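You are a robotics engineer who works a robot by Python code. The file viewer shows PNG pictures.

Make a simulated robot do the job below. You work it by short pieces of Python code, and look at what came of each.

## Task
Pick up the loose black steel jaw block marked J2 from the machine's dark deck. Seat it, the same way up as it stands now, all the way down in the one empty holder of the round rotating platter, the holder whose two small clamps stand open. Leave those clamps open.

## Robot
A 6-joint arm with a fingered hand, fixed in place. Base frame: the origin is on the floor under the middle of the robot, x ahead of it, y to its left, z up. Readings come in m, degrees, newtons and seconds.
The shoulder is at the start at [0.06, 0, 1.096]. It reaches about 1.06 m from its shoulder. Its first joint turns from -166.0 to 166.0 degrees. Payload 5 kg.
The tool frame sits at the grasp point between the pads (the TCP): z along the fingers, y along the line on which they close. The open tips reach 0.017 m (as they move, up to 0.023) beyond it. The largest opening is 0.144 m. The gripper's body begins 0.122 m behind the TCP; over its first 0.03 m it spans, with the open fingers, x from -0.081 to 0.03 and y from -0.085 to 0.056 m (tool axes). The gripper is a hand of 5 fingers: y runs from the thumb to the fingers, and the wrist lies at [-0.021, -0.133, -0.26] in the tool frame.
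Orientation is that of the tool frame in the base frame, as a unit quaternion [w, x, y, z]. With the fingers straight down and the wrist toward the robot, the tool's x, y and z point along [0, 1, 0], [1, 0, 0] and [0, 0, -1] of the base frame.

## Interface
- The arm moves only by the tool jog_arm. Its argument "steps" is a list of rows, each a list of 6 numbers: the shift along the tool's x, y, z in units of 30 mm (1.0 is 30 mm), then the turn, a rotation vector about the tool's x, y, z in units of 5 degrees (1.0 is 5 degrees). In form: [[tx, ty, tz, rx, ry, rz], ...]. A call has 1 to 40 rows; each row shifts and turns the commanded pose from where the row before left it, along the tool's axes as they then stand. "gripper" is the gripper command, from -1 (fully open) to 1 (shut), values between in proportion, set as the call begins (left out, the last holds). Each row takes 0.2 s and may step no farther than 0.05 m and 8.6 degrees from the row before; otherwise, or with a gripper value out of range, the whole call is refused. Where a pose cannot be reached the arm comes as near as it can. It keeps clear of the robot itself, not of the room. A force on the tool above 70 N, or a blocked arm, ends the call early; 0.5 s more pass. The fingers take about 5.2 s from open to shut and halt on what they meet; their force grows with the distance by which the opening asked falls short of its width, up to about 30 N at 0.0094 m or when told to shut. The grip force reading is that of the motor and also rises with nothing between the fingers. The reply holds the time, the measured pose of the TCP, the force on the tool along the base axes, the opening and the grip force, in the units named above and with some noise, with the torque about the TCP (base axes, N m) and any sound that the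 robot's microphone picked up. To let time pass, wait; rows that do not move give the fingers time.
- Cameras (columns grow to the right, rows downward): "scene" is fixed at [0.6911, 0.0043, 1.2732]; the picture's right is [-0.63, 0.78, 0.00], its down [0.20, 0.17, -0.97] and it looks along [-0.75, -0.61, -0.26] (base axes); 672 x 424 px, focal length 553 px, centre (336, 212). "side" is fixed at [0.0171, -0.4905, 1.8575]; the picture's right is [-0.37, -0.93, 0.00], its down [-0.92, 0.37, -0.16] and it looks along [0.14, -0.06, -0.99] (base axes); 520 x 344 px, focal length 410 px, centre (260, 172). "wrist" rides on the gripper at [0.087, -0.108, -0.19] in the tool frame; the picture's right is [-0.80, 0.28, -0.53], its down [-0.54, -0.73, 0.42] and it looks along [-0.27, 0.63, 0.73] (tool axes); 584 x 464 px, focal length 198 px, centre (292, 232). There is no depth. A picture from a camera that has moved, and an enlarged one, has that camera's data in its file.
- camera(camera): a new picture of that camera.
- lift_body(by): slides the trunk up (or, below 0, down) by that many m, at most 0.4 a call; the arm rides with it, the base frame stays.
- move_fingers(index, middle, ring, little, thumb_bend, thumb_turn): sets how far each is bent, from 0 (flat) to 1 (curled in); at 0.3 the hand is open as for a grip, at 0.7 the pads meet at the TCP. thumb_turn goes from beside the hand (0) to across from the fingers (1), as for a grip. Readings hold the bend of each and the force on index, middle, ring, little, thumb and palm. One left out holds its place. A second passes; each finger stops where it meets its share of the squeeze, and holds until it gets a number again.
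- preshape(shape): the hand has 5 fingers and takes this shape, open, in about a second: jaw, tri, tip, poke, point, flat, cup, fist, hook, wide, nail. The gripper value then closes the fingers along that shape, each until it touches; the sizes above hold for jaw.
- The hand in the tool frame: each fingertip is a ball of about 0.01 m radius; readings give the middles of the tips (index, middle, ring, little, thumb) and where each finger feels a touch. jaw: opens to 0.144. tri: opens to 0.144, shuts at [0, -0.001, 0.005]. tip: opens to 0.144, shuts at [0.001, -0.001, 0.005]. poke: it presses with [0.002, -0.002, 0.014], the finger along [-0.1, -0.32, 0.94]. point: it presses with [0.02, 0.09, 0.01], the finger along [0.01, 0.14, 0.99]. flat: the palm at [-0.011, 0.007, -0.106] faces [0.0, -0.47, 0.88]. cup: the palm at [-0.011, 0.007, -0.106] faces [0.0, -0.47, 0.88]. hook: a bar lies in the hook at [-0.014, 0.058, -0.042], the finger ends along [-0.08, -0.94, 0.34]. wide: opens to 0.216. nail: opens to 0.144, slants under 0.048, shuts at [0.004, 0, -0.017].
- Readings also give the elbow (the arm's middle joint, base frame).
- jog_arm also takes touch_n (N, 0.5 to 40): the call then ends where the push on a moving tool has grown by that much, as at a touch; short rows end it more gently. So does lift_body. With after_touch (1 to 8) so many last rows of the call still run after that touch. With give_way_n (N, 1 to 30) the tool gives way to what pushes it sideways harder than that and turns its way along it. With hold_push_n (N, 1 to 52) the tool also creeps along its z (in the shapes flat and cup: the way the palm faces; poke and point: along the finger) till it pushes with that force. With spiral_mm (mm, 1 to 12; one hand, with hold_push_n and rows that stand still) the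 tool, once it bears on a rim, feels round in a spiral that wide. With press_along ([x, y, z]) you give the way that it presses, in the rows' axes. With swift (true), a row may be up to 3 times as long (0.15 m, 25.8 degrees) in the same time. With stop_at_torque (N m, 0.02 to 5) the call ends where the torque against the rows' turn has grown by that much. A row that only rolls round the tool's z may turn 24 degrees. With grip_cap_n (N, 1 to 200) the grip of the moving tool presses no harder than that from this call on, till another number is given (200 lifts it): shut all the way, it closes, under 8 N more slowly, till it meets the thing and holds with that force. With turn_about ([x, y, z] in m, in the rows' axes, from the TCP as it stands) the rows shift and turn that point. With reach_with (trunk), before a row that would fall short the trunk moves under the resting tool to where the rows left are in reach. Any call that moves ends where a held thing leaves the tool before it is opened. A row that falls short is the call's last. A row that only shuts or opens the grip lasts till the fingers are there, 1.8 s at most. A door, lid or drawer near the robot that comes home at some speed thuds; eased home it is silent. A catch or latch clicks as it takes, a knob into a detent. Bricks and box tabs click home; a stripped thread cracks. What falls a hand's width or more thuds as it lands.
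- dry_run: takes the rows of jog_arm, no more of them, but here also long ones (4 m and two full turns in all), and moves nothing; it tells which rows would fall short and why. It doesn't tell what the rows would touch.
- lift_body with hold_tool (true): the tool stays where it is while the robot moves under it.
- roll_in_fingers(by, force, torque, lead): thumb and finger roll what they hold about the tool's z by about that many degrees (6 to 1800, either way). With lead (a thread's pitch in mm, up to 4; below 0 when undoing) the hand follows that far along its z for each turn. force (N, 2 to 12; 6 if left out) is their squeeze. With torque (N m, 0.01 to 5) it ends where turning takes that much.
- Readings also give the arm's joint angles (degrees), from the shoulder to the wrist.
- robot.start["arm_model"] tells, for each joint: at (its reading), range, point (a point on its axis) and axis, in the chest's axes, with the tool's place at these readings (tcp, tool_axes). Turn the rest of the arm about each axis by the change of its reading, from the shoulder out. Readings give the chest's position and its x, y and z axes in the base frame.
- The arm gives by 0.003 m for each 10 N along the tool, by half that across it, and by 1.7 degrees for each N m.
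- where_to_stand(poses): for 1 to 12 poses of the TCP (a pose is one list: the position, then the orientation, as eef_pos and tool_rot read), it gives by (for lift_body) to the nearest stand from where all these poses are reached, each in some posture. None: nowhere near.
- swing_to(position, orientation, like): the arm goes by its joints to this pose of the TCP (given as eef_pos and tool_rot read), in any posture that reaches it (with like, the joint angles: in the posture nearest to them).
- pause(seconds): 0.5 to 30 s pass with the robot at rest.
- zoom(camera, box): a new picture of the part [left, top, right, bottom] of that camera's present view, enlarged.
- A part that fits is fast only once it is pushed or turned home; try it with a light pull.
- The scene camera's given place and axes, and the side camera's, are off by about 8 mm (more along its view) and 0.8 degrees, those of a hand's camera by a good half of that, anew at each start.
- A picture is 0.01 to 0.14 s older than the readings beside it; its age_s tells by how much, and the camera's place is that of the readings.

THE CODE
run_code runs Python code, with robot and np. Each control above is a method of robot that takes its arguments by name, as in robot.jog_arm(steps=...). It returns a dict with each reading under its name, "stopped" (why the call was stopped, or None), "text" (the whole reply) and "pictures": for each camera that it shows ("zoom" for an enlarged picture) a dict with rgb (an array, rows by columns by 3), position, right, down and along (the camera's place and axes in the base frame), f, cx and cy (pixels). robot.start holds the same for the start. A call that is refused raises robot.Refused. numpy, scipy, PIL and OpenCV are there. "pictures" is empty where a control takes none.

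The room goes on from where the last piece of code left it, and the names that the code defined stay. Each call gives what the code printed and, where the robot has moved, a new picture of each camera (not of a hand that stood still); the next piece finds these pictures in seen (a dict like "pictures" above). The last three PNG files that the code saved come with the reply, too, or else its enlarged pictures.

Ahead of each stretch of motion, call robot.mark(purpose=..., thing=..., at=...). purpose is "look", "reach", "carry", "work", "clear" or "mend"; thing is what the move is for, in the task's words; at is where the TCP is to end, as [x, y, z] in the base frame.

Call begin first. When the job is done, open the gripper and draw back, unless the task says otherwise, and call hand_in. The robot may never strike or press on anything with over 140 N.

Request:
begin()

```text
The code runs in /workdir/runs/start0.
time_s: 0.0
eef_pos: [-0.0804, -0.4259, 1.1585]
tool_rot: [0.001, 0.708, 0.706, 0.001]
force: [0.0, 0.6, -0.1]
wrist_torque: [0.0, 0.02, -0.02]
opening: 0.1436
gripper_force: 0.2
shape: jaw
bend: [0.3, 0.3, 0.3, 0.3, 0.3, 0.97]
finger forces: [0.0, 0.0, 0.0, 0.1, 0.0, 0.0]
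fingertips: [[0.009, 0.0815, 0.0046], [-0.0159, 0.082, 0.0062], [-0.0386, 0.0829, 0.0003], [-0.0614, 0.0801, -0.0262], [0.0002, -0.0827, 0.0025]]
joint angles: [121.4, 11.9, 0.0, 85.7, -13.6, 127.4, -165.4]
elbow: [-0.0011, -0.0957, 1.434]
trunk travel left (down, up): [-0.505, 0.085]
chest position: [-0.0006, -0.001, 1.0952]
chest axes: [[1.0, -0.0004, 0.001], [0.0004, 1.0, 0.0008], [-0.001, -0.0008, 1.0]]
at 0 s; pictures: scene, wrist, side
```

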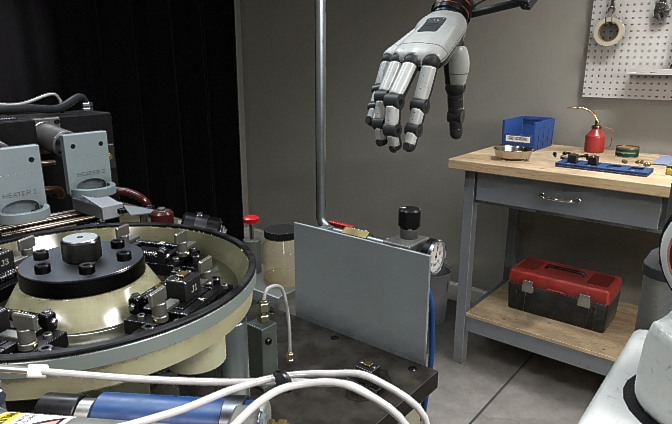

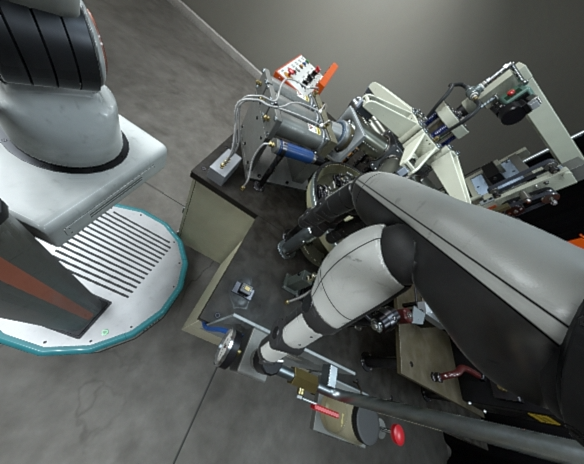

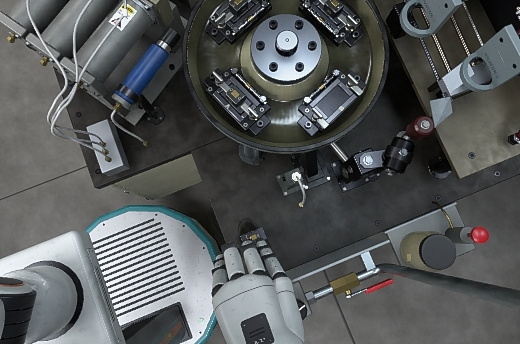

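```python
print(robot.start.keys())
print(robot.start['arm_model'])
for k,v in robot.start['pictures'].items():
    print(k,{a:b for a,b in v.items() if a!='rgb'})
z1=robot.zoom(camera='side',box=[285,55,385,145])
z2=robot.zoom(camera='side',box=[215,205,295,265])
z3=robot.zoom(camera='scene',box=[320,340,420,410])
for z in (z1,z2,z3):
    p=z['pictures']['zoom']; print({a:b for a,b in p.items() if a!='rgb'},p['rgb'].shape)
```

```text
dict_keys(['stopped', 'text', 'time_s', 'eef_pos', 'tool_rot', 'force', 'wrist_torque', 'opening', 'gripper_force', 'shape', 'bend', 'finger forces', 'fingertips', 'joint angles', 'elbow', 'trunk travel left (down, up)', 'chest position', 'chest axes', 'pictures', 'arm_model'])
{'at': [121.4, 11.85, 0.0, 85.69, -13.61, 127.36, -165.39], 'range': [[-164.0, 164.0], [-84.0, 118.0], [0.0, 0.0], [2.0, 147.0], [-164.0, 164.0], [-164.0, 164.0], [-172.0, 172.0]], 'point': [[0.0609, 0.0007, -0.1715], [0.0611, 0.0009, 0.0002], [0.0498, -0.0176, 0.1041], [0.0036, -0.0936, 0.3385], [-0.0669, -0.209, 0.3602], [-0.211, -0.4451, 0.3239], [-0.1689, -0.4453, 0.268]], 'axis': [[-0.001, -0.0008, -1.0], [0.8535, -0.521, -0.0004], [0.0, 0.0, 0.0], [0.8535, -0.521, -0.0004], [-0.5167, -0.8462, -0.1301], [0.4736, -0.8391, -0.2675], [0.601, -0.0021, -0.7992]], 'slides': [False, False, False, False, False, False, False], 'tcp': [-0.0779, -0.4244, 0.0635], 'tool_axes': [[0.0018, 1.0, -0.0012], [1.0, -0.0018, -0.001], [-0.001, -0.0012, -1.0]]}
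scene {'position': array([0.6911, 0.0043, 1.2732]), 'right': array([-0.631 ,  0.7758,  0.    ]), 'down': array([ 0.2029,  0.165 , -0.9652]), 'along': array([-0.7488, -0.609 , -0.2615]), 'f': 552.7, 'cx': 336.0, 'cy': 212.0, 'age_s': 0.075}
wrist {'position': array([-0.1889, -0.3386,  1.3473]), 'right': array([ 0.2824, -0.7971,  0.5337]), 'down': array([-0.7262, -0.5412, -0.4239]), 'along': array([ 0.6268, -0.2678, -0.7317]), 'f': 198.1, 'cx': 292.0, 'cy': 232.0, 'age_s': 0.099}
side {'position': array([ 0.0171, -0.4905,  1.8575]), 'right': array([-0.3717, -0.9284,  0.    ]), 'down': array([-0.917 ,  0.3671, -0.156 ]), 'along': array([ 0.1448, -0.058 , -0.9878]), 'f': 409.9, 'cx': 260.0, 'cy': 172.0, 'age_s': 0.073}
{'position': array([ 0.0171, -0.4905,  1.8575]), 'right': array([-0.3717, -0.9284,  0.    ]), 'down': array([-0.917 ,  0.3671, -0.156 ]), 'along': array([ 0.1448, -0.058 , -0.9878]), 'f': 1566.9, 'cx': -26.7, 'cy': 447.2, 'age_s': 0.073} (344, 520, 3)
{'position': array([ 0.0171, -0.4905,  1.8575]), 'right': array([-0.3717, -0.9284,  0.    ]), 'down': array([-0.917 ,  0.3671, -0.156 ]), 'along': array([ 0.1448, -0.058 , -0.9878]), 'f': 2350.3, 'cx': 288.7, 'cy': -189.2, 'age_s': 0.073} (344, 520, 3)
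{'position': array([0.6911, 0.0043, 1.2732]), 'right': array([-0.631 ,  0.7758,  0.    ]), 'down': array([ 0.2029,  0.165 , -0.9652]), 'along': array([-0.7488, -0.609 , -0.2615]), 'f': 3347.9, 'cx': 130.1, 'cy': -775.3, 'age_s': 0.075} (424, 672, 3)
at 0 s; pictures: 002_zoom.png, 003_zoom.png, 004_zoom.png
```

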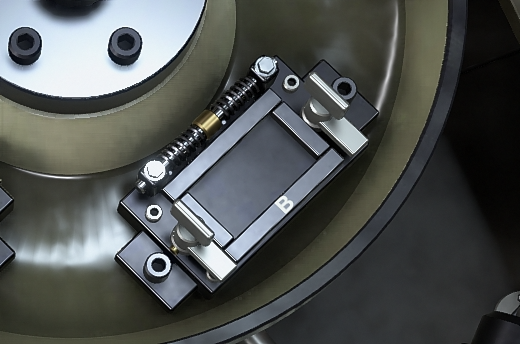

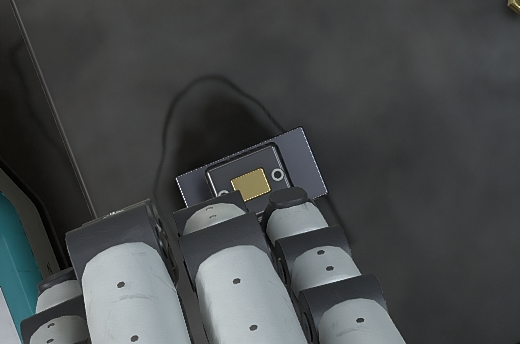

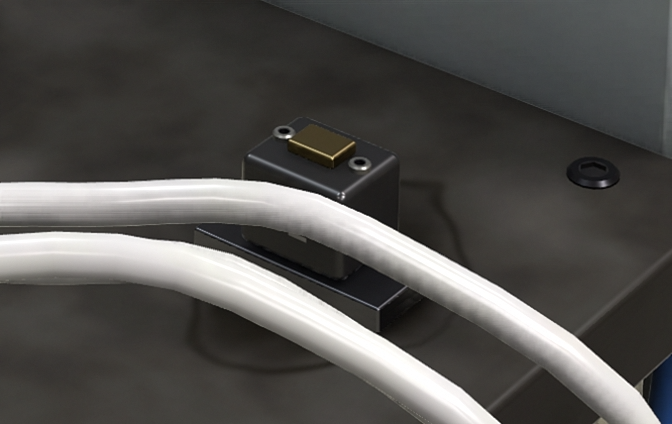

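```python
Z={}
Z['side_holder']=z1['pictures']['zoom'];Z['side_block']=z2['pictures']['zoom'];Z['scene_block']=z3['pictures']['zoom']
Z['scene_pl']=robot.zoom(camera='scene',box=[100,210,260,340])['pictures']['zoom']
Z['side_full']=robot.zoom(camera='side',box=[190,55,290,145])['pictures']['zoom']
Z['wrist_block']=robot.zoom(camera='wrist',box=[200,255,290,330])['pictures']['zoom']
```

```text
at 0 s; pictures: 005_zoom.png, 006_zoom.png, 007_zoom.png
```

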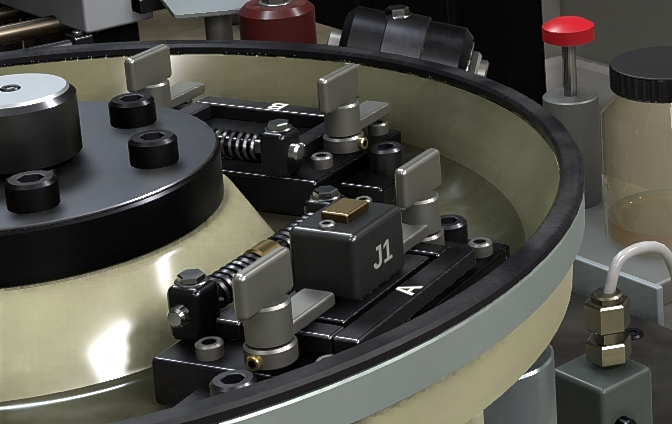

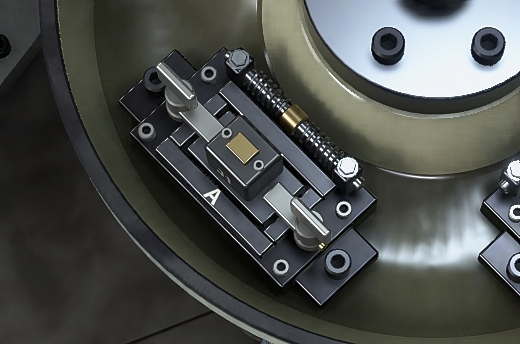

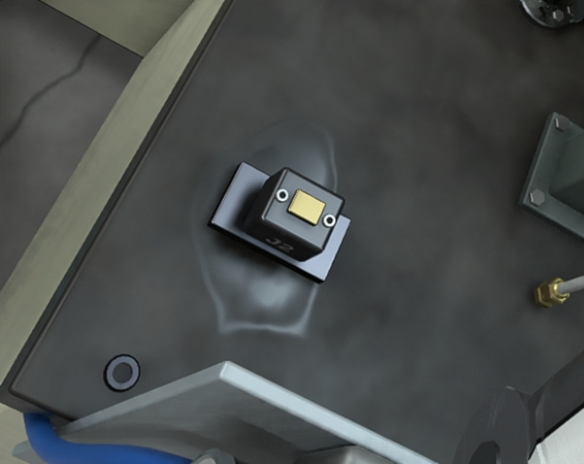

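```python
from scipy.spatial.transform import Rotation as Rot
from PIL import Image, ImageDraw
import cv2
def ray(p,u,v):
    d=np.array(p['along'])+np.array(p['right'])*(u-p['cx'])/p['f']+np.array(p['down'])*(v-p['cy'])/p['f']
    return np.array(p['position']),d/np.linalg.norm(d)
def tri(obs):
    A=np.zeros((3,3));b=np.zeros(3)
    for p,u,v in obs:
        o,d=ray(p,u,v);M=np.eye(3)-np.outer(d,d);A+=M;b+=M@o
    x=np.linalg.solve(A,b)
    res=[np.linalg.norm(np.cross(x-ray(*o)[0],ray(*o)[1])) for o in obs]
    return x.round(4),np.round(res,4)
def onz(p,u,v,z):
    o,d=ray(p,u,v);return o+d*(z-o[2])/d[2]
def proj(p,x):
    q=np.array(x)-np.array(p['position']);a=q@np.array(p['along'])
    return np.stack([p['cx']+p['f']*(q@np.array(p['right']))/a,p['cy']+p['f']*(q@np.array(p['down']))/a],-1)
np.set_printoptions(suppress=True,precision=4,linewidth=160)
sb,cb,wb=Z['side_block'],Z['scene_block'],Z['wrist_block']
print('gold',tri([(sb,251.5,184),(cb,322,141),(wb,307,206)]))
print('screw -y',tri([(sb,278,175),(cb,284,131),(wb,330,220)]))
print('screw +y',tri([(sb,224,195),(cb,359,162),(wb,282,195)]))
print('J1 gold',tri([(Z['side_full'],241.5,148),(Z['scene_pl'],344,207)]))
print('hub',tri([(robot.start['pictures']['side'],287,41),(robot.start['pictures']['scene'],81,237)]))
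print('B bolt',tri([(Z['side_holder'],154,171),(Z['scene_pl'],279,125)]))
print('B small screw',tri([(Z['side_holder'],153,213),(Z['scene_pl'],322,156)]))
print('B letter',tri([(Z['side_holder'],285,204),(Z['scene_pl'],278,106)]))
Z['scene_B']=robot.zoom(camera='scene',box=[115,212,227,283])['pictures']['zoom']
Z['side_B']=robot.zoom(camera='side',box=[290,72,377,130])['pictures']['zoom']
Z['scene_hand']=robot.zoom(camera='scene',box=[340,40,500,160])['pictures']['zoom']
```

```text
gold (array([ 0.0191, -0.4759,  0.7879]), array([0.0036, 0.0014, 0.0033]))
screw -y (array([ 0.0187, -0.4889,  0.7863]), array([0.0034, 0.0012, 0.0034]))
screw +y (array([ 0.019 , -0.463 ,  0.7861]), array([0.0039, 0.0011, 0.0037]))
J1 gold (array([ 0.3142, -0.5516,  1.0204]), array([0.0026, 0.0026]))
hub (array([ 0.3687, -0.6914,  1.0537]), array([0.0029, 0.0029]))
B bolt (array([ 0.2489, -0.6926,  1.0056]), array([0.0025, 0.0025]))
B small screw (array([ 0.2312, -0.6869,  0.9868]), array([0.0024, 0.0024]))
B letter (array([ 0.2068, -0.7583,  0.9903]), array([0.0027, 0.0027]))
at 0 s; pictures: 008_zoom.png, 009_zoom.png, 010_zoom.png
```

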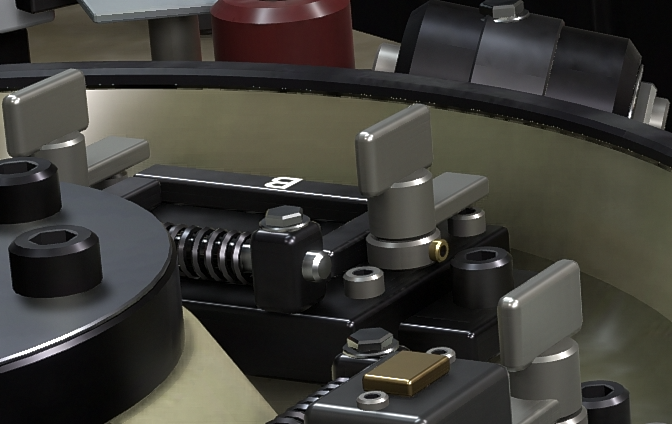

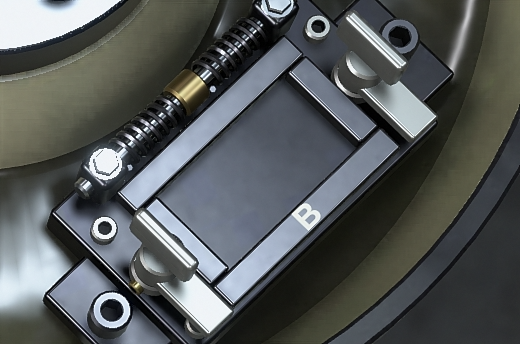

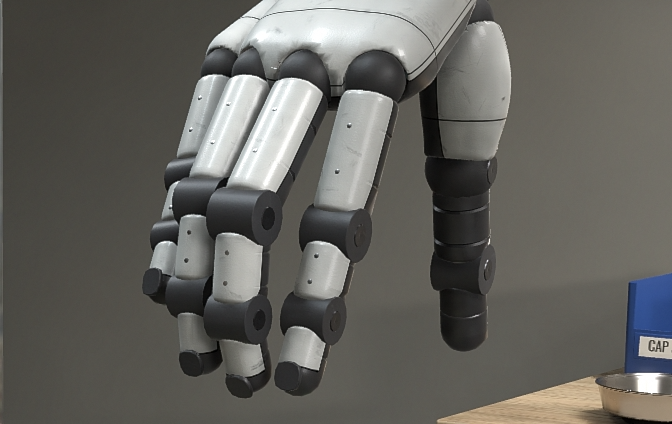

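```python
Z['scene_plate']=robot.zoom(camera='scene',box=[220,190,480,424])['pictures']['zoom']
Z['wrist_plate']=robot.zoom(camera='wrist',box=[170,230,420,430])['pictures']['zoom']
Z['side_plate']=robot.zoom(camera='side',box=[200,140,440,320])['pictures']['zoom']
```

```text
at 0 s; pictures: 011_zoom.png, 012_zoom.png, 013_zoom.png
```

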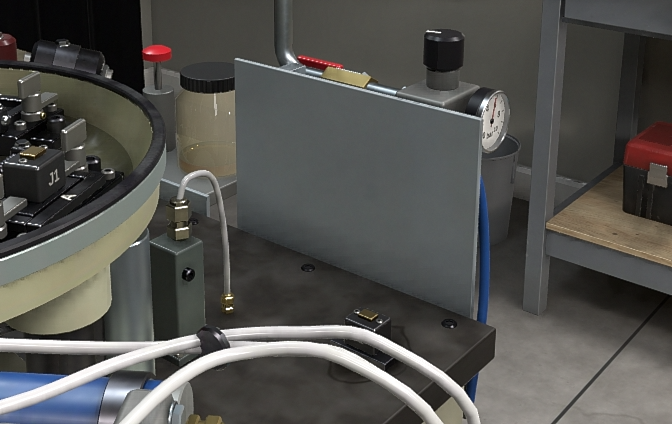

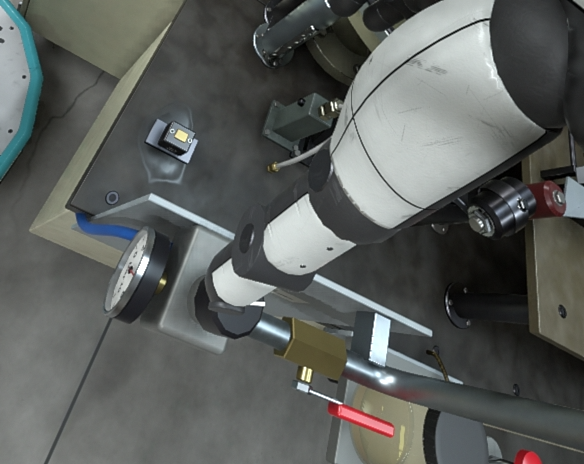

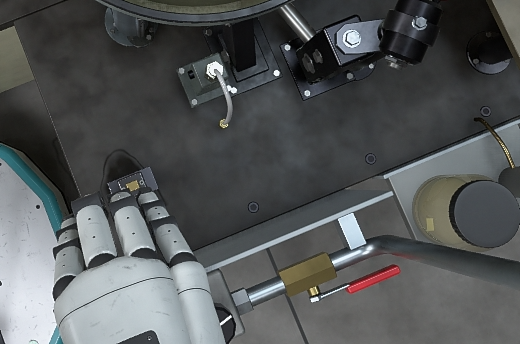

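```python
cp,wp,sp=Z['scene_plate'],Z['wrist_plate'],Z['side_plate']
print('plate top near',tri([(cp,478,118),(wp,151,194)]))
print('plate top far',tri([(cp,236,59),(wp,432,332),(sp,391,193)]))
print('deck screw 1',tri([(cp,450,323),(wp,112,198)]))
print('deck screw 2',tri([(cp,308,267),(sp,253,207)]))
print('brass end',tri([(cp,228,300),(sp,224,124),(wp,273,167)]))
print('fitting top',tri([(cp,181,202),(sp,214,69)]))
print('tube top',tri([(cp,202,172),(sp,226,95)]))
print('knob',tri([(cp,444,33),(wp,232,305)]))
print('gauge',tri([(cp,494,121),(wp,127,273)]))
print('base corners top')
print(tri([(sb,302,127),(cb,196,228),(wb,351,220)]))
print(tri([(sb,177,178),(cb,379,308),(wb,243,162)]))
print(tri([(sb,327,192),(wb,324,281)]))
print('bottom corner',onz(cb,379,332,0.745))
print('body top corners')
print(tri([(sb,274,141),(cb,244,154),(wb,345,198)]))
print(tri([(sb,205,169),(cb,341,196),(wb,283,167)]))
print(tri([(cb,399,153),(wb,261,217)]))
print(tri([(cb,302,116),(wb,323,251)]))
sB,cB=Z['side_B'],Z['scene_B']
print('wing near top ends',tri([(sB,137,216),(cB,361,132)]),tri([(sB,192,272),(cB,425,105)]))
print('wing far top ends',tri([(sB,352,17),(cB,8,95)]),tri([(sB,403,66),(cB,80,70)]))
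print('wall corner',tri([(sB,384,128),(cB,136,175)]))
```

```text
plate top near (array([-0.0983, -0.4343,  0.9561]), array([0.0005, 0.0005]))
plate top far (array([-0.0971, -0.7464,  0.9575]), array([0.0011, 0.0025, 0.0024]))
deck screw 1 (array([-0.0736, -0.4428,  0.7489]), array([0.0012, 0.0012]))
deck screw 2 (array([-0.067 , -0.6171,  0.7534]), array([0.0009, 0.0009]))
brass end (array([ 0.0507, -0.624 ,  0.7627]), array([0.0014, 0.0035, 0.0027]))
fitting top (array([ 0.1153, -0.6203,  0.8931]), array([0.0034, 0.0034]))
tube top (array([ 0.081 , -0.6219,  0.9104]), array([0.0003, 0.0003]))
knob (array([-0.1509, -0.5051,  1.0153]), array([0.0021, 0.0021]))
gauge (array([-0.1518, -0.4475,  0.9357]), array([0.0008, 0.0008]))
base corners top
(array([ 0.0349, -0.5071,  0.7564]), array([0.0036, 0.0012, 0.0034]))
(array([ 0.0347, -0.4449,  0.7563]), array([0.0037, 0.0013, 0.0036]))
(array([ 0.0038, -0.5081,  0.751 ]), array([0.0037, 0.0037]))
bottom corner [ 0.0284 -0.4475  0.745 ]
body top corners
(array([ 0.0329, -0.4923,  0.784 ]), array([0.0038, 0.0014, 0.0034]))
(array([ 0.0326, -0.4589,  0.7832]), array([0.0042, 0.0011, 0.0037]))
(array([ 0.003 , -0.4606,  0.7834]), array([0.001, 0.001]))
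(array([ 0.0028, -0.4943,  0.7826]), array([0.0013, 0.0013]))
wing near top ends (array([ 0.2236, -0.693 ,  1.0213]), array([0.0014, 0.0014])) (array([ 0.1972, -0.703 ,  1.0203]), array([0.0017, 0.0017]))
wing far top ends (array([ 0.2629, -0.794 ,  1.0213]), array([0.0019, 0.0019])) (array([ 0.2381, -0.8027,  1.0213]), array([0.003, 0.003]))
wall corner (array([ 0.2272, -0.7983,  0.9894]), array([0.003, 0.003]))
at 0 s; pictures: none, as the robot has not moved
```

```python
from scipy.optimize import least_squares
AM=robot.start['arm_model']
CH=np.array(robot.start['chest position'])
def fk(q,chest=None,pts=False):
    chest=CH if chest is None else np.array(chest)
    R=np.eye(3);t=np.zeros(3);P=[]
    for i in range(7):
        a=np.array(AM['axis'][i]);p=np.array(AM['point'][i])
        P.append(R@p+t+chest)
        if np.linalg.norm(a)<0.5: continue
        Ri=Rot.from_rotvec(a/np.linalg.norm(a)*np.radians(q[i]-AM['at'][i])).as_matrix()
        t=t+R@(p-Ri@p);R=R@Ri
    pos=R@np.array(AM['tcp'])+t+chest; Rt=R@np.array(AM['tool_axes']).T
    return (pos,Rt,np.array(P)) if pts else (pos,Rt)
def ik(pos,Rt,q0,chest=None):
    def f(q):
        p,R=fk(q,chest);return np.r_[(p-pos)*10,Rot.from_matrix(R@Rt.T).as_rotvec(),1e-6*(q-q0)]
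    s=least_squares(f,np.array(q0,float));return s.x,np.linalg.norm(s.fun[:6])
def Rdown(yaw):
    # tool y at angle yaw (deg) in the base plane
    a=np.radians(yaw);y=np.array([np.cos(a),np.sin(a),0]);z=np.array([0,0,-1.]);return np.stack([np.cross(y,z),y,z],1)
def q2R(q): return Rot.from_quat([q[1],q[2],q[3],q[0]]).as_matrix()
def R2q(R):
    q=Rot.from_matrix(R).as_quat();return [q[3],q[0],q[1],q[2]]
p0=np.array(robot.start['eef_pos'])
for sgn in (-1,1):
    q=np.array(AM['at']);print('dir',sgn)
    for s in np.linspace(0,1,13):
        p=p0+(np.array([0.018,-0.476,1.05])-p0)*s
        q,e=ik(p,Rdown(sgn*180*s),q);print(round(s,2),q.round(1),round(e,4),fk(q,pts=True)[2][5])
    for p,y in (([0.018,-0.476,0.9],180),([0.018,-0.476,0.775],180),([0.05,-0.52,1.07],180),([0.226,-0.745,1.08],180+sgn*22),([0.226,-0.745,1.01],180+sgn*22)):
        q,e=ik(np.array(p),Rdown(sgn*y),q);print(p,q.round(1),round(e,4),fk(q,pts=True)[2][[3,5]].round(3).tolist())
for n,uv in dict(a=(290,68),b=(359,143),c=(226,268),d=(158,197)).items():
    print(n,onz(sB,*uv,0.990))
```

```text
dir -1
0.0 [ 121.5   12.2   -0.    85.3  -13.9  127.8 -165.8] 0.0 [-0.2137 -0.4472  1.4187]
0.08 [ 122.7    7.3   -0.    92.6   -2.1  113.1 -147.2] 0.0 [-0.2065 -0.4161  1.4097]
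0.17 [ 123.     1.9   -0.   100.1    7.1   98.8 -129.9] 0.0 [-0.1901 -0.386   1.4006]
0.25 [ 122.2   -3.6   -0.   107.4   13.8   84.7 -112.7] 0.0 [-0.1652 -0.3592  1.3916]
0.33 [119.8  -9.   -0.  114.1  17.4  70.6 -94. ] 0.0 [-0.1327 -0.3378  1.3826]
0.42 [115.6 -13.8  -0.  119.7  16.2  57.1 -71.5] 0.0 [-0.0945 -0.3235  1.3735]
0.5 [109.6 -17.1  -0.  123.9   6.7  45.9 -42.4] 0.0 [-0.0526 -0.3177  1.3645]
0.58 [102.3 -18.3  -0.  126.1 -13.4  41.   -6.1] 0.0 [-0.0092 -0.3209  1.3555]
0.67 [ 94.7 -16.9  -0.  126.3 -35.9  45.3  28.1] 0.0 [ 0.0333 -0.3332  1.3465]
0.75 [ 88.1 -13.1  -0.  124.3 -51.1  55.8  51.9] 0.0 [ 0.0725 -0.3542  1.3374]
0.83 [ 83.2  -7.6  -0.  120.4 -59.3  68.3  67.4] 0.0 [ 0.1063 -0.3826  1.3284]
0.92 [ 80.2  -1.1  -0.  115.1 -63.1  80.5  78.1] 0.0 [ 0.133  -0.4168  1.3194]
1.0 [ 78.7   5.7  -0.  108.7 -64.6  92.2  86.1] 0.0 [ 0.1512 -0.4547  1.3103]
[0.018, -0.476, 0.9] [ 78.7  17.6  -0.  117.  -62.2  72.3 107.3] 0.0 [[0.089, -0.142, 1.421], [0.151, -0.455, 1.16]]
[0.018, -0.476, 0.775] [ 78.7  32.9  -0.  117.2 -65.5  59.2 124.8] 0.0 [[0.105, -0.221, 1.371], [0.151, -0.455, 1.035]]
[0.05, -0.52, 1.07] [ 76.2  12.4  -0.   97.4 -66.3  98.8  82.5] 0.0 [[0.088, -0.111, 1.432], [0.183, -0.499, 1.33]]
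[0.226, -0.745, 1.08] [ 67.4  65.1   0.   11.7 -81.5 124.8  38.9] 0.0108 [[0.19, -0.312, 1.209], [0.341, -0.672, 1.34]]
[0.226, -0.745, 1.01] [ 67.4  82.9   0.  -11.7 -87.8 133.4  29.6] 0.0 [[0.197, -0.329, 1.101], [0.342, -0.675, 1.27]]
dir 1
0.0 [ 121.5   12.2   -0.    85.3  -13.9  127.8 -165.8] 0.0 [-0.2137 -0.4472  1.4187]
0.08 [ 117.8   16.3    0.    81.2  -24.5  137.5 -182.4] 0.0 [-0.1955 -0.4851  1.4097]
0.17 [ 113.8   19.7    0.    77.9  -36.7  146.9 -200.1] 0.0 [-0.1688 -0.5193  1.4007]
0.25 [ 109.7   22.2    0.    75.6  -49.8  155.3 -218.4] 0.0 [-0.135  -0.5477  1.3917]
0.33 [ 105.4   23.8    0.    74.7  -61.9  161.3 -235.5] 0.0 [-0.0958 -0.5686  1.3826]
0.42 [ 101.1   24.3    0.    75.2  -69.6  161.8 -247.9] 0.0 [-0.0534 -0.581   1.3736]
0.5 [  96.9   23.8    0.    77.2  -71.8  156.2 -254.7] 0.0 [-0.0099 -0.5842  1.3646]
0.58 [  92.8   22.3    0.    80.5  -71.2  147.5 -258.7] 0.0 [ 0.032  -0.5783  1.3555]
0.67 [  89.    20.     0.    85.   -69.9  137.5 -261.6] 0.0 [ 0.0702 -0.5641  1.3465]
0.75 [  85.6   17.     0.    90.3  -68.4  126.8 -264.3] 0.0 [ 0.1026 -0.5427  1.3374]
0.83 [  82.6   13.6    0.    96.2  -67.1  115.6 -267.1] 0.0 [ 0.1276 -0.5158  1.3284]
0.92 [  80.3    9.7    0.   102.4  -65.8  104.1 -270.2] 0.0 [ 0.144  -0.4858  1.3194]
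1.0 [  78.7    5.7    0.   108.7  -64.6   92.2 -273.9] 0.0 [ 0.1512 -0.4547  1.3103]
[0.018, -0.476, 0.9] [  78.7   17.6    0.   117.   -62.2   72.3 -252.7] 0.0 [[0.089, -0.142, 1.421], [0.151, -0.455, 1.16]]
[0.018, -0.476, 0.775] [  78.7   32.9    0.   117.2  -65.5   59.2 -235.2] 0.0 [[0.105, -0.221, 1.371], [0.151, -0.455, 1.035]]
[0.05, -0.52, 1.07] [  76.2   12.4    0.    97.4  -66.3   98.8 -277.5] 0.0 [[0.088, -0.111, 1.432], [0.183, -0.499, 1.33]]
[0.226, -0.745, 1.08] [  67.4   65.1    0.    11.7  -81.5  124.8 -321.1] 0.0108 [[0.19, -0.312, 1.209], [0.341, -0.672, 1.34]]
[0.226, -0.745, 1.01] [  67.4   82.9    0.   -11.7  -87.8  133.4 -330.4] 0.0 [[0.197, -0.329, 1.101], [0.342, -0.675, 1.27]]
a [ 0.2641 -0.7771  0.99  ]
b [ 0.2277 -0.7892  0.99  ]
c [ 0.2019 -0.7243  0.99  ]
d [ 0.2363 -0.7116  0.99  ]
at 0 s; pictures: none, as the robot has not moved
```

```python
S0=robot.start['pictures']
Z['side_hand']=robot.zoom(camera='side',box=[190,220,340,320])['pictures']['zoom']
Z['side_platter']=robot.zoom(camera='side',box=[170,0,410,170])['pictures']['zoom']
Z['scene_platter']=robot.zoom(camera='scene',box=[0,200,290,390])['pictures']['zoom']
def draw(p,polys=(),pts=(),name='o.png',scale=2,circles=()):
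    im=Image.fromarray(np.asarray(p['rgb']).astype(np.uint8));im=im.resize((im.width*scale,im.height*scale),Image.BICUBIC);d=ImageDraw.Draw(im)
    for P,c in polys:
        uv=proj(p,np.array(P))*scale;d.line([tuple(x) for x in uv],fill=c,width=1)
    for P,c in pts:
        u,v=proj(p,P)*scale;d.line([u-4,v,u+4,v],fill=c);d.line([u,v-4,u,v+4],fill=c)
    for P,r,c in circles:
        u,v=proj(p,P)*scale;rr=r*p['f']*scale/((np.array(P)-p['position'])@p['along']);d.ellipse([u-rr,v-rr,u+rr,v+rr],outline=c)
    im.save(name)
def circ(c,r,z): 
    t=np.linspace(0,2*np.pi,200);return np.stack([c[0]+r*np.cos(t),c[1]+r*np.sin(t),z+0*t],1)
tips=p0+np.array(robot.start['fingertips'])@q2R(robot.start['tool_rot']).T
draw(Z['scene_hand'],circles=[(t,0.01,'red') for t in tips],name='a.png')
pl=[(circ((0.369,-0.691),0.226,1.0),'red'),(circ((0.369,-0.691),0.072,1.035),'yellow')]
draw(Z['side_platter'],polys=pl,name='b.png');draw(Z['scene_platter'],polys=pl,name='c.png')
```

```text
at 0 s; pictures: a.png, b.png, c.png
```

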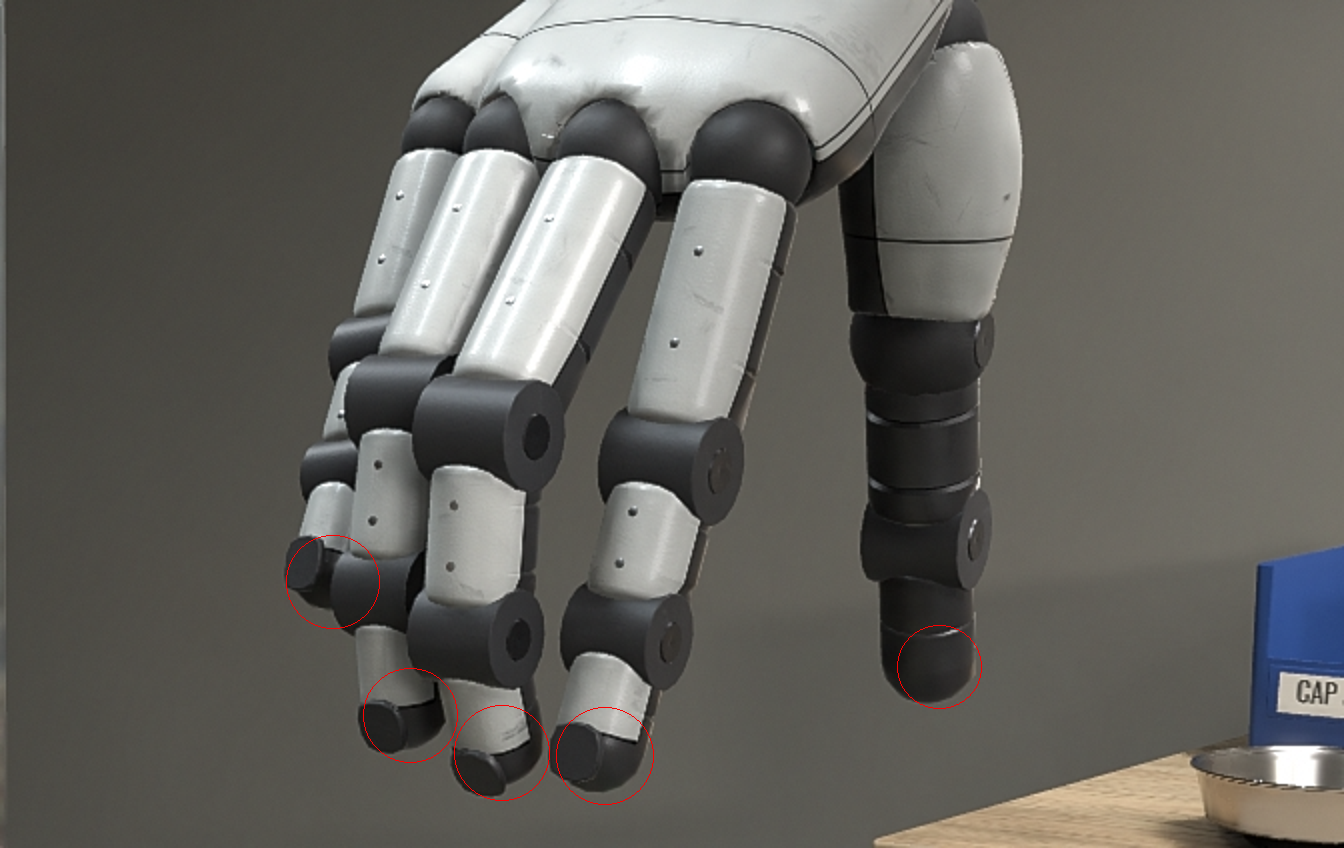

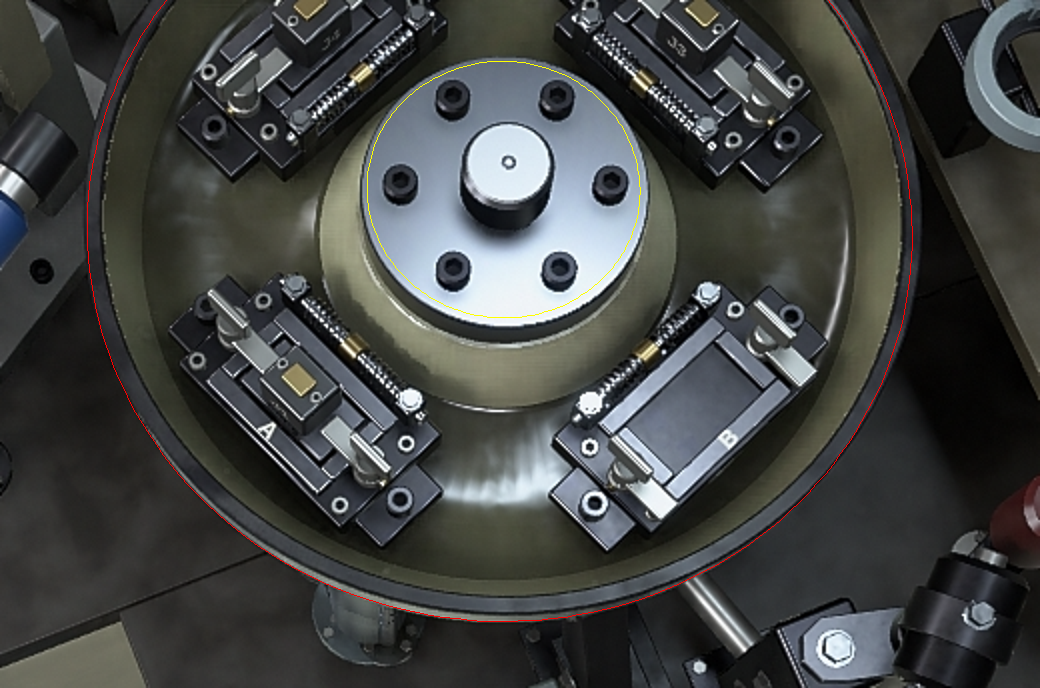

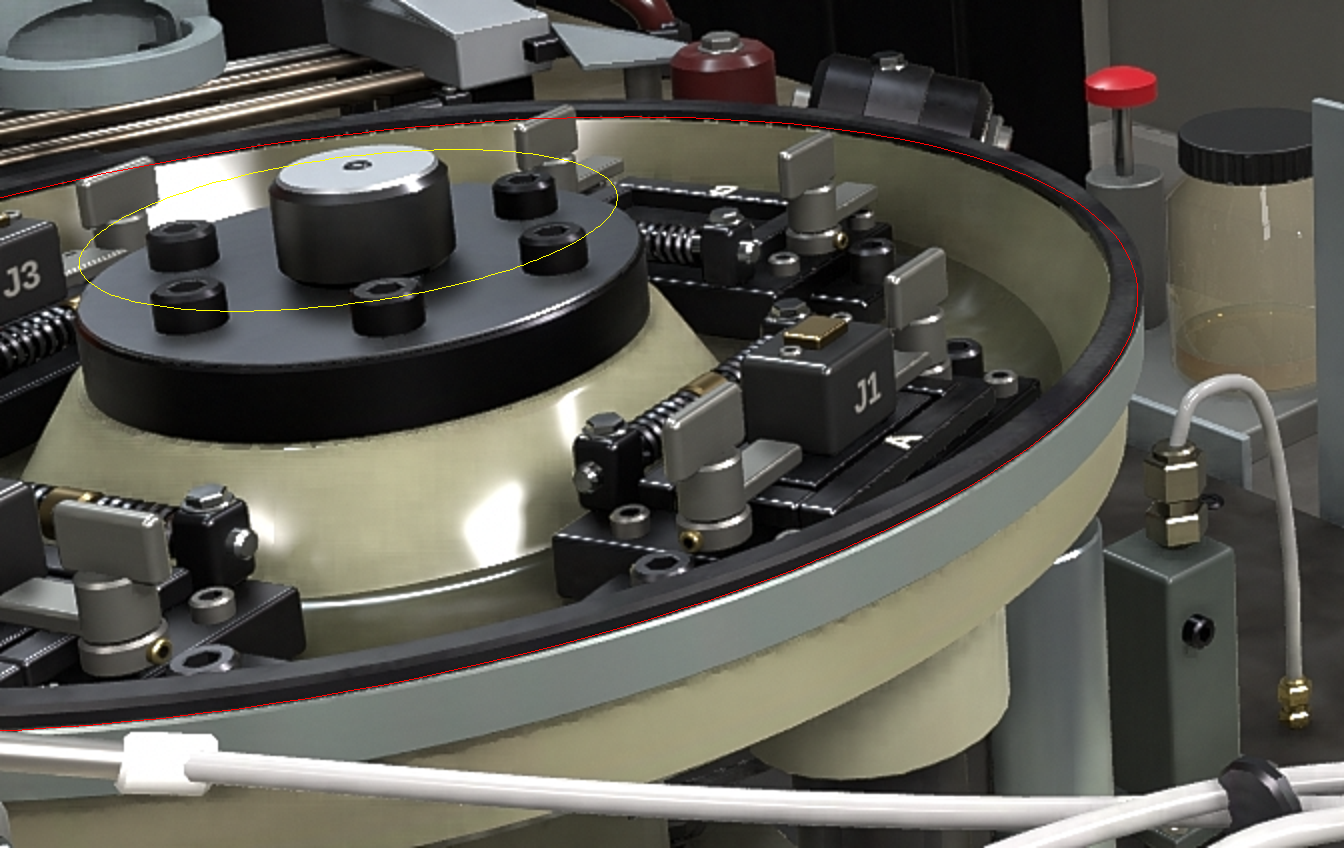

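```python
robot.mark(purpose='reach',thing='jaw block J2',at=[0.018,-0.479,0.777])
r=robot.preshape(shape='tri');print(r['text'])
```

```text
time_s: 0.9
eef_pos: [-0.0803, -0.426, 1.1583]
tool_rot: [0.001, 0.709, 0.706, 0.001]
force: [-1.1, -0.6, 0.4]
wrist_torque: [-0.03, 0.02, -0.02]
opening: 0.1434
gripper_force: 0.1
shape: tri
bend: [0.3, 0.3, 0.94, 0.93, 0.31, 0.97]
finger forces: [0.1, 0.0, 0.0, 0.0, 0.0, 0.1]
fingertips: [[0.0125, 0.0816, 0.0053], [-0.0127, 0.0819, 0.0058], [-0.0366, -0.0105, -0.0763], [-0.0526, -0.0127, -0.0807], [0.0002, -0.0827, 0.0025]]
joint angles: [121.4, 11.9, 0.0, 85.7, -13.6, 127.4, -165.4]
elbow: [-0.0011, -0.0957, 1.434]
trunk travel left (down, up): [-0.505, 0.085]
chest position: [-0.0006, -0.001, 1.0952]
chest axes: [[1.0, 0.0, 0.001], [0.0, 1.0, 0.0008], [-0.001, -0.0008, 1.0]]
at 1 s; pictures: scene, wrist, side
```

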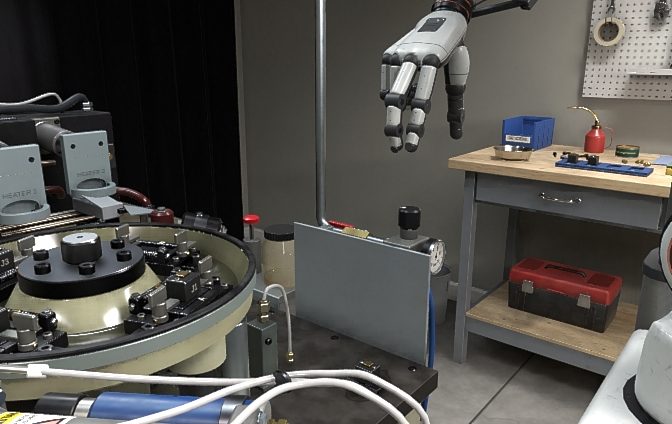

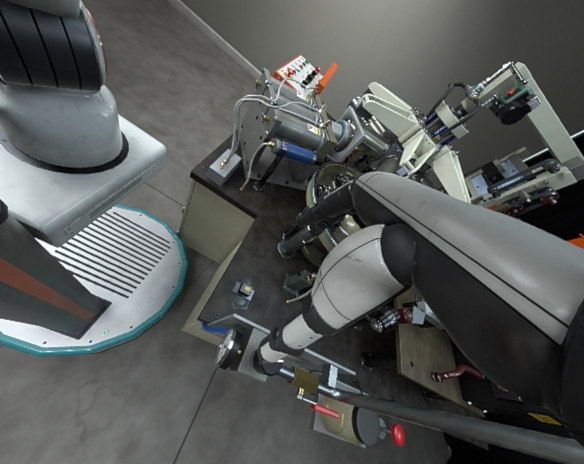

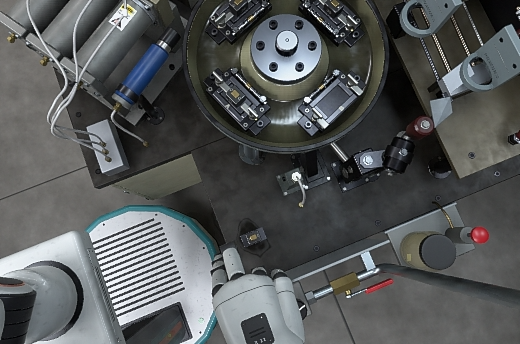

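```python
Z['side_block2']=robot.zoom(camera='side',box=[212,210,298,267])['pictures']['zoom']
Z['side_A']=robot.zoom(camera='side',box=[193,70,280,128])['pictures']['zoom']
Z['side_hand2']=robot.zoom(camera='side',box=[190,235,340,344])['pictures']['zoom']
def rows_from(pc,Rc,poses):
    rows=[]
    for p,R in poses:
        rows.append(list(Rc.T@(np.array(p)-pc)/0.03)+list(np.degrees(Rot.from_matrix(Rc.T@R).as_rotvec())/5))
        pc,Rc=np.array(p),R
    return [[float(x) for x in r] for r in rows]
def ease(s,a=0.2):
    # trapezoid speed profile
    s=np.clip(s,0,1);v=1/(1-a)
    return np.where(s<a,v*s*s/(2*a),np.where(s>1-a,1-v*(1-s)**2/(2*a),v*(s-a/2)))
pc=np.array(r['eef_pos']);Rc=q2R(r['tool_rot'])
goal=np.array([0.018,-0.478,0.93]);N=30;poses=[]
for i in range(1,N+1):
    s=i/N
    p=pc.copy();p[:2]+= (goal-pc)[:2]*ease(s/0.8);p[2]+=(goal-pc)[2]*ease((s-0.3)/0.7,0.35)
    poses.append((p,Rdown(-180*float(ease(s/0.9,0.15)))))
rows=rows_from(pc,Rc,poses)
q=np.array(AM['at'])
for p,R in poses:
    q,e=ik(p,R,q);print(p.round(3),round(np.degrees(np.arctan2(R[1,1],R[0,1]))),q.round(0),(p+R@[0.087,-0.108,-0.19]).round(3))
print(robot.dry_run(steps=rows)['text'])
```

```text
[-0.08  -0.426  1.158] -1 [ 122.   12.   -0.   86.  -13.  127. -164.] [-0.186 -0.337  1.348]
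[-0.078 -0.427  1.158] -4 [ 122.   11.   -0.   87.  -11.  124. -161.] [-0.18  -0.333  1.348]
[-0.076 -0.429  1.158] -9 [ 122.    9.   -0.   89.   -7.  120. -155.] [-0.169 -0.326  1.348]
[-0.072 -0.431  1.158] -15 [ 123.    7.   -0.   92.   -2.  114. -147.] [-0.153 -0.318  1.348]
[-0.067 -0.433  1.158] -23 [ 123.    4.   -0.   95.    2.  107. -137.] [-0.132 -0.31   1.348]
[-0.062 -0.436  1.158] -31 [ 123.    1.   -0.   98.    6.  100. -128.] [-0.109 -0.305  1.348]
[-0.057 -0.438  1.158] -39 [ 122.   -2.   -0.  102.   10.   93. -119.] [-0.086 -0.303  1.348]
[-0.052 -0.441  1.158] -47 [ 121.   -5.   -0.  105.   12.   86. -109.] [-0.062 -0.303  1.348]
[-0.047 -0.444  1.158] -55 [120.  -8.  -0. 108.  14.  80. -99.] [-0.038 -0.305  1.348]
[-0.041 -0.447  1.157] -63 [118. -11.   0. 111.  14.  73. -88.] [-0.014 -0.311  1.347]
[-0.036 -0.449  1.154] -70 [116. -13.   0. 113.  13.  66. -76.] [ 0.009 -0.318  1.344]
[-0.031 -0.452  1.148] -78 [113. -15.  -0. 116.  11.  59. -63.] [ 0.032 -0.329  1.338]
[-0.026 -0.455  1.14 ] -86 [110. -17.   0. 119.   6.  53. -48.] [ 0.053 -0.341  1.33 ]
[-0.021 -0.457  1.13 ] -94 [106. -18.   0. 121.  -1.  48. -31.] [ 0.073 -0.356  1.32 ]
[-0.016 -0.46   1.117] -102 [102. -18.   0. 123. -11.  45. -12.] [ 0.091 -0.372  1.307]
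[-0.011 -0.463  1.103] -110 [ 98. -18.  -0. 125. -23.  43.   7.] [ 0.108 -0.39   1.293]
[-0.006 -0.466  1.086] -117 [ 94. -16.  -0. 126. -34.  44.  26.] [ 0.121 -0.41   1.276]
[-0.    -0.468  1.069] -125 [ 90. -14.  -0. 126. -44.  47.  42.] [ 0.133 -0.43   1.259]
[ 0.005 -0.471  1.053] -133 [ 87. -11.  -0. 126. -52.  52.  56.] [ 0.142 -0.452  1.243]
[ 0.009 -0.473  1.036] -141 [ 84.  -7.  -0. 125. -57.  57.  67.] [ 0.148 -0.473  1.226]
[ 0.013 -0.475  1.019] -149 [ 82.  -3.  -0. 124. -61.  62.  76.] [ 0.151 -0.494  1.209]
[ 0.016 -0.477  1.002] -157 [ 80.   1.  -0. 122. -62.  67.  83.] [ 0.149 -0.514  1.192]
[ 0.017 -0.478  0.986] -165 [ 79.   5.  -0. 120. -63.  71.  89.] [ 0.145 -0.533  1.176]
[ 0.018 -0.478  0.971] -171 [ 79.   8.  -0. 118. -63.  75.  94.] [ 0.138 -0.548  1.161]
[ 0.018 -0.478  0.958] -176 [ 79.  11.  -0. 116. -63.  77.  98.] [ 0.132 -0.558  1.148]
[ 0.018 -0.478  0.948] -179 [ 79.  13.  -0. 115. -62.  78. 100.] [ 0.127 -0.563  1.138]
[ 0.018 -0.478  0.94 ] -180 [ 79.  14.  -0. 115. -62.  77. 102.] [ 0.126 -0.565  1.13 ]
[ 0.018 -0.478  0.935] -180 [ 79.  14.  -0. 116. -62.  77. 102.] [ 0.126 -0.565  1.125]
[ 0.018 -0.478  0.931] -180 [ 79.  15.  -0. 116. -62.  76. 103.] [ 0.126 -0.565  1.121]
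[ 0.018 -0.478  0.93 ] -180 [ 79.  15.  -0. 116. -62.  76. 103.] [ 0.126 -0.565  1.12 ]
every row is in reach
fingertips at the last pose, as now bent (base frame): [[-0.062, -0.491, 0.925], [-0.063, -0.465, 0.924], [0.029, -0.44, 1.006], [0.032, -0.425, 1.011], [0.102, -0.477, 0.927]]
at 1 s; pictures: scene, wrist, side, 019_zoom.png, 020_zoom.png, 021_zoom.png
```

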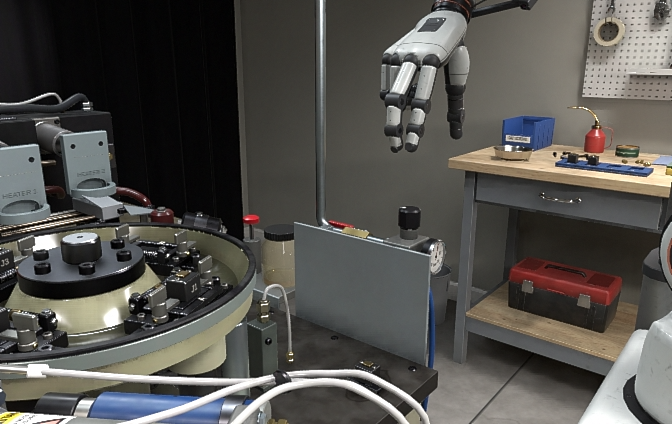

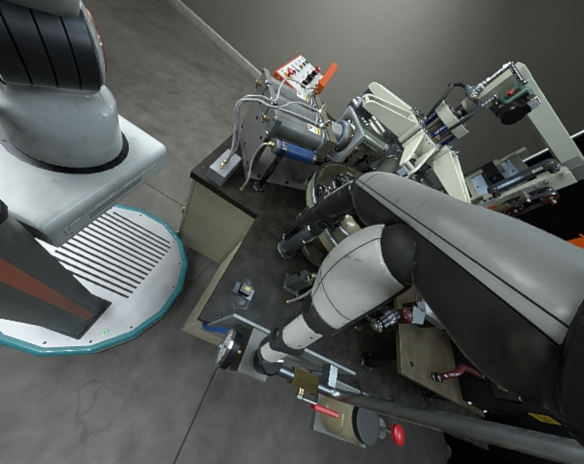

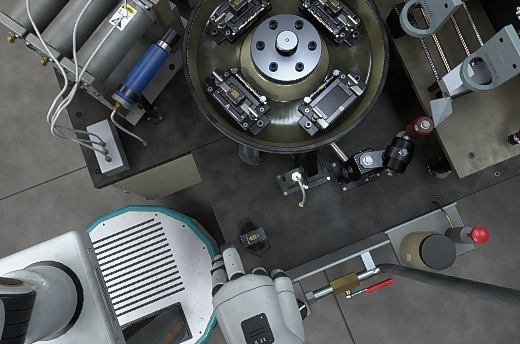

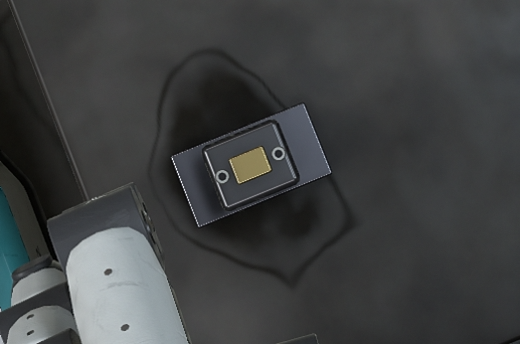

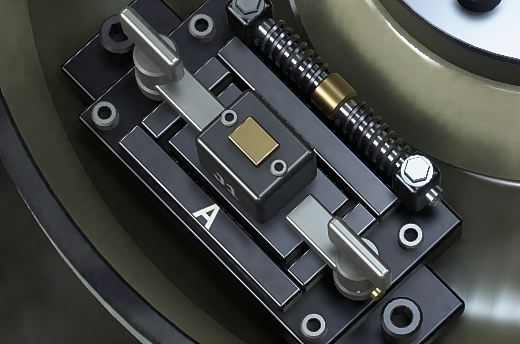

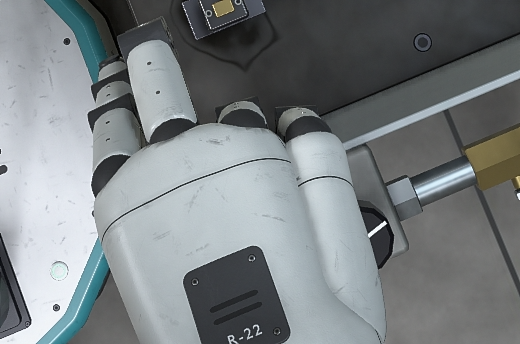

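```python
goal=np.array([0.018,-0.478,0.90]);N=30;poses=[]
for i in range(1,N+1):
    s=i/N
    p=pc.copy();p[:2]+= (goal-pc)[:2]*ease(s/0.8);p[2]+=(goal-pc)[2]*ease((s-0.3)/0.7,0.35)
    poses.append((p,Rdown(-180*float(ease(s/0.9,0.15)))))
rows=rows_from(pc,Rc,poses)
r=robot.jog_arm(steps=rows,gripper=0.15);print(r['text'])
r1=r
```

```text
time_s: 7.9
eef_pos: [0.0166, -0.4771, 0.9014]
tool_rot: [-0.002, 0.71, -0.704, -0.002]
force: [0.3, -1.0, -0.3]
wrist_torque: [0.0, 0.02, 0.0]
opening: 0.0609
gripper_force: 0.1
shape: tri
bend: [0.53, 0.53, 0.95, 0.96, 0.52, 1.0]
finger forces: [0.0, 0.1, 0.0, 0.1, 0.0, 0.0]
fingertips: [[0.0118, 0.0409, 0.0055], [-0.0117, 0.0411, 0.005], [-0.0353, -0.01, -0.0778], [-0.0519, -0.0112, -0.0873], [-0.0004, -0.0419, 0.0044]]
joint angles: [78.7, 17.5, 0.0, 117.0, -62.4, 72.4, 106.9]
elbow: [0.0921, -0.1411, 1.4232]
joints allow a turn about the tool's z of: [130.0, -70.0]
trunk travel left (down, up): [-0.505, 0.085]
chest position: [0.0001, -0.0002, 1.0955]
chest axes: [[1.0, 0.0, 0.0003], [0.0, 1.0, 0.0009], [-0.0003, -0.0009, 1.0]]
at 8 s; pictures: scene, wrist, side
```

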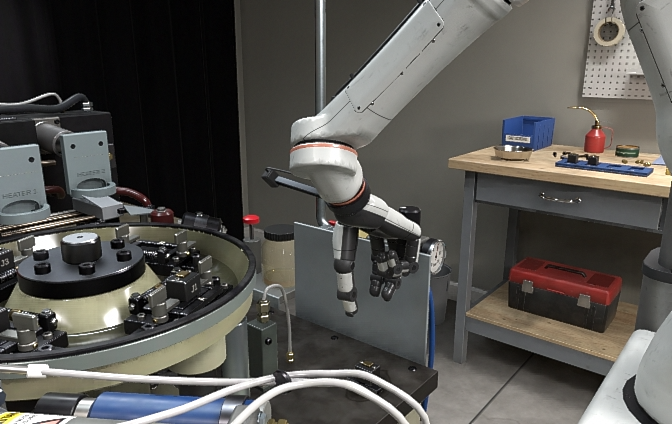

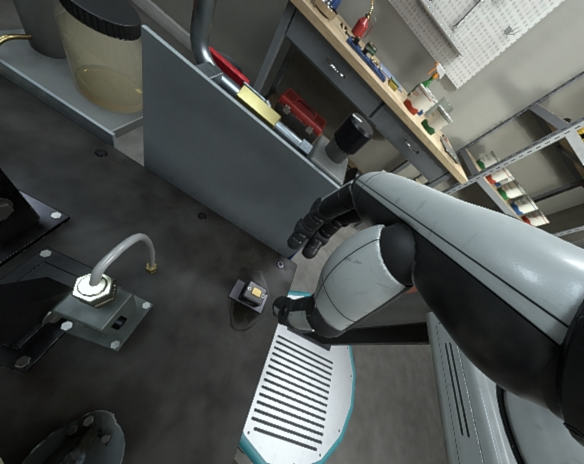

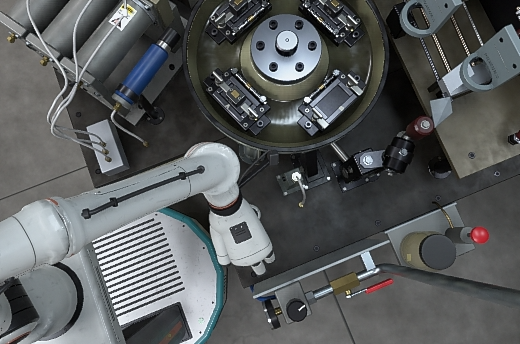

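```python
S1=dict(seen)
Z['w1_block']=robot.zoom(camera='wrist',box=[205,245,315,332])['pictures']['zoom']
Z['c1_hand']=robot.zoom(camera='scene',box=[230,140,450,330])['pictures']['zoom']
Z['s1_hand']=robot.zoom(camera='side',box=[170,130,350,290])['pictures']['zoom']
for k,n in (('w1_block','a'),('c1_hand','b'),('s1_hand','c')):
    tips=np.array(r['eef_pos'])+np.array(r['fingertips'])@q2R(r['tool_rot']).T
    draw(Z[k],circles=[(t,0.01,'red') for t in tips[[0,1,4]]],pts=[(S1['wrist']['position'],'yellow')] if k[0]!='w' else [],name=n+'.png')
```

```text
at 8 s; pictures: a.png, b.png, c.png
```

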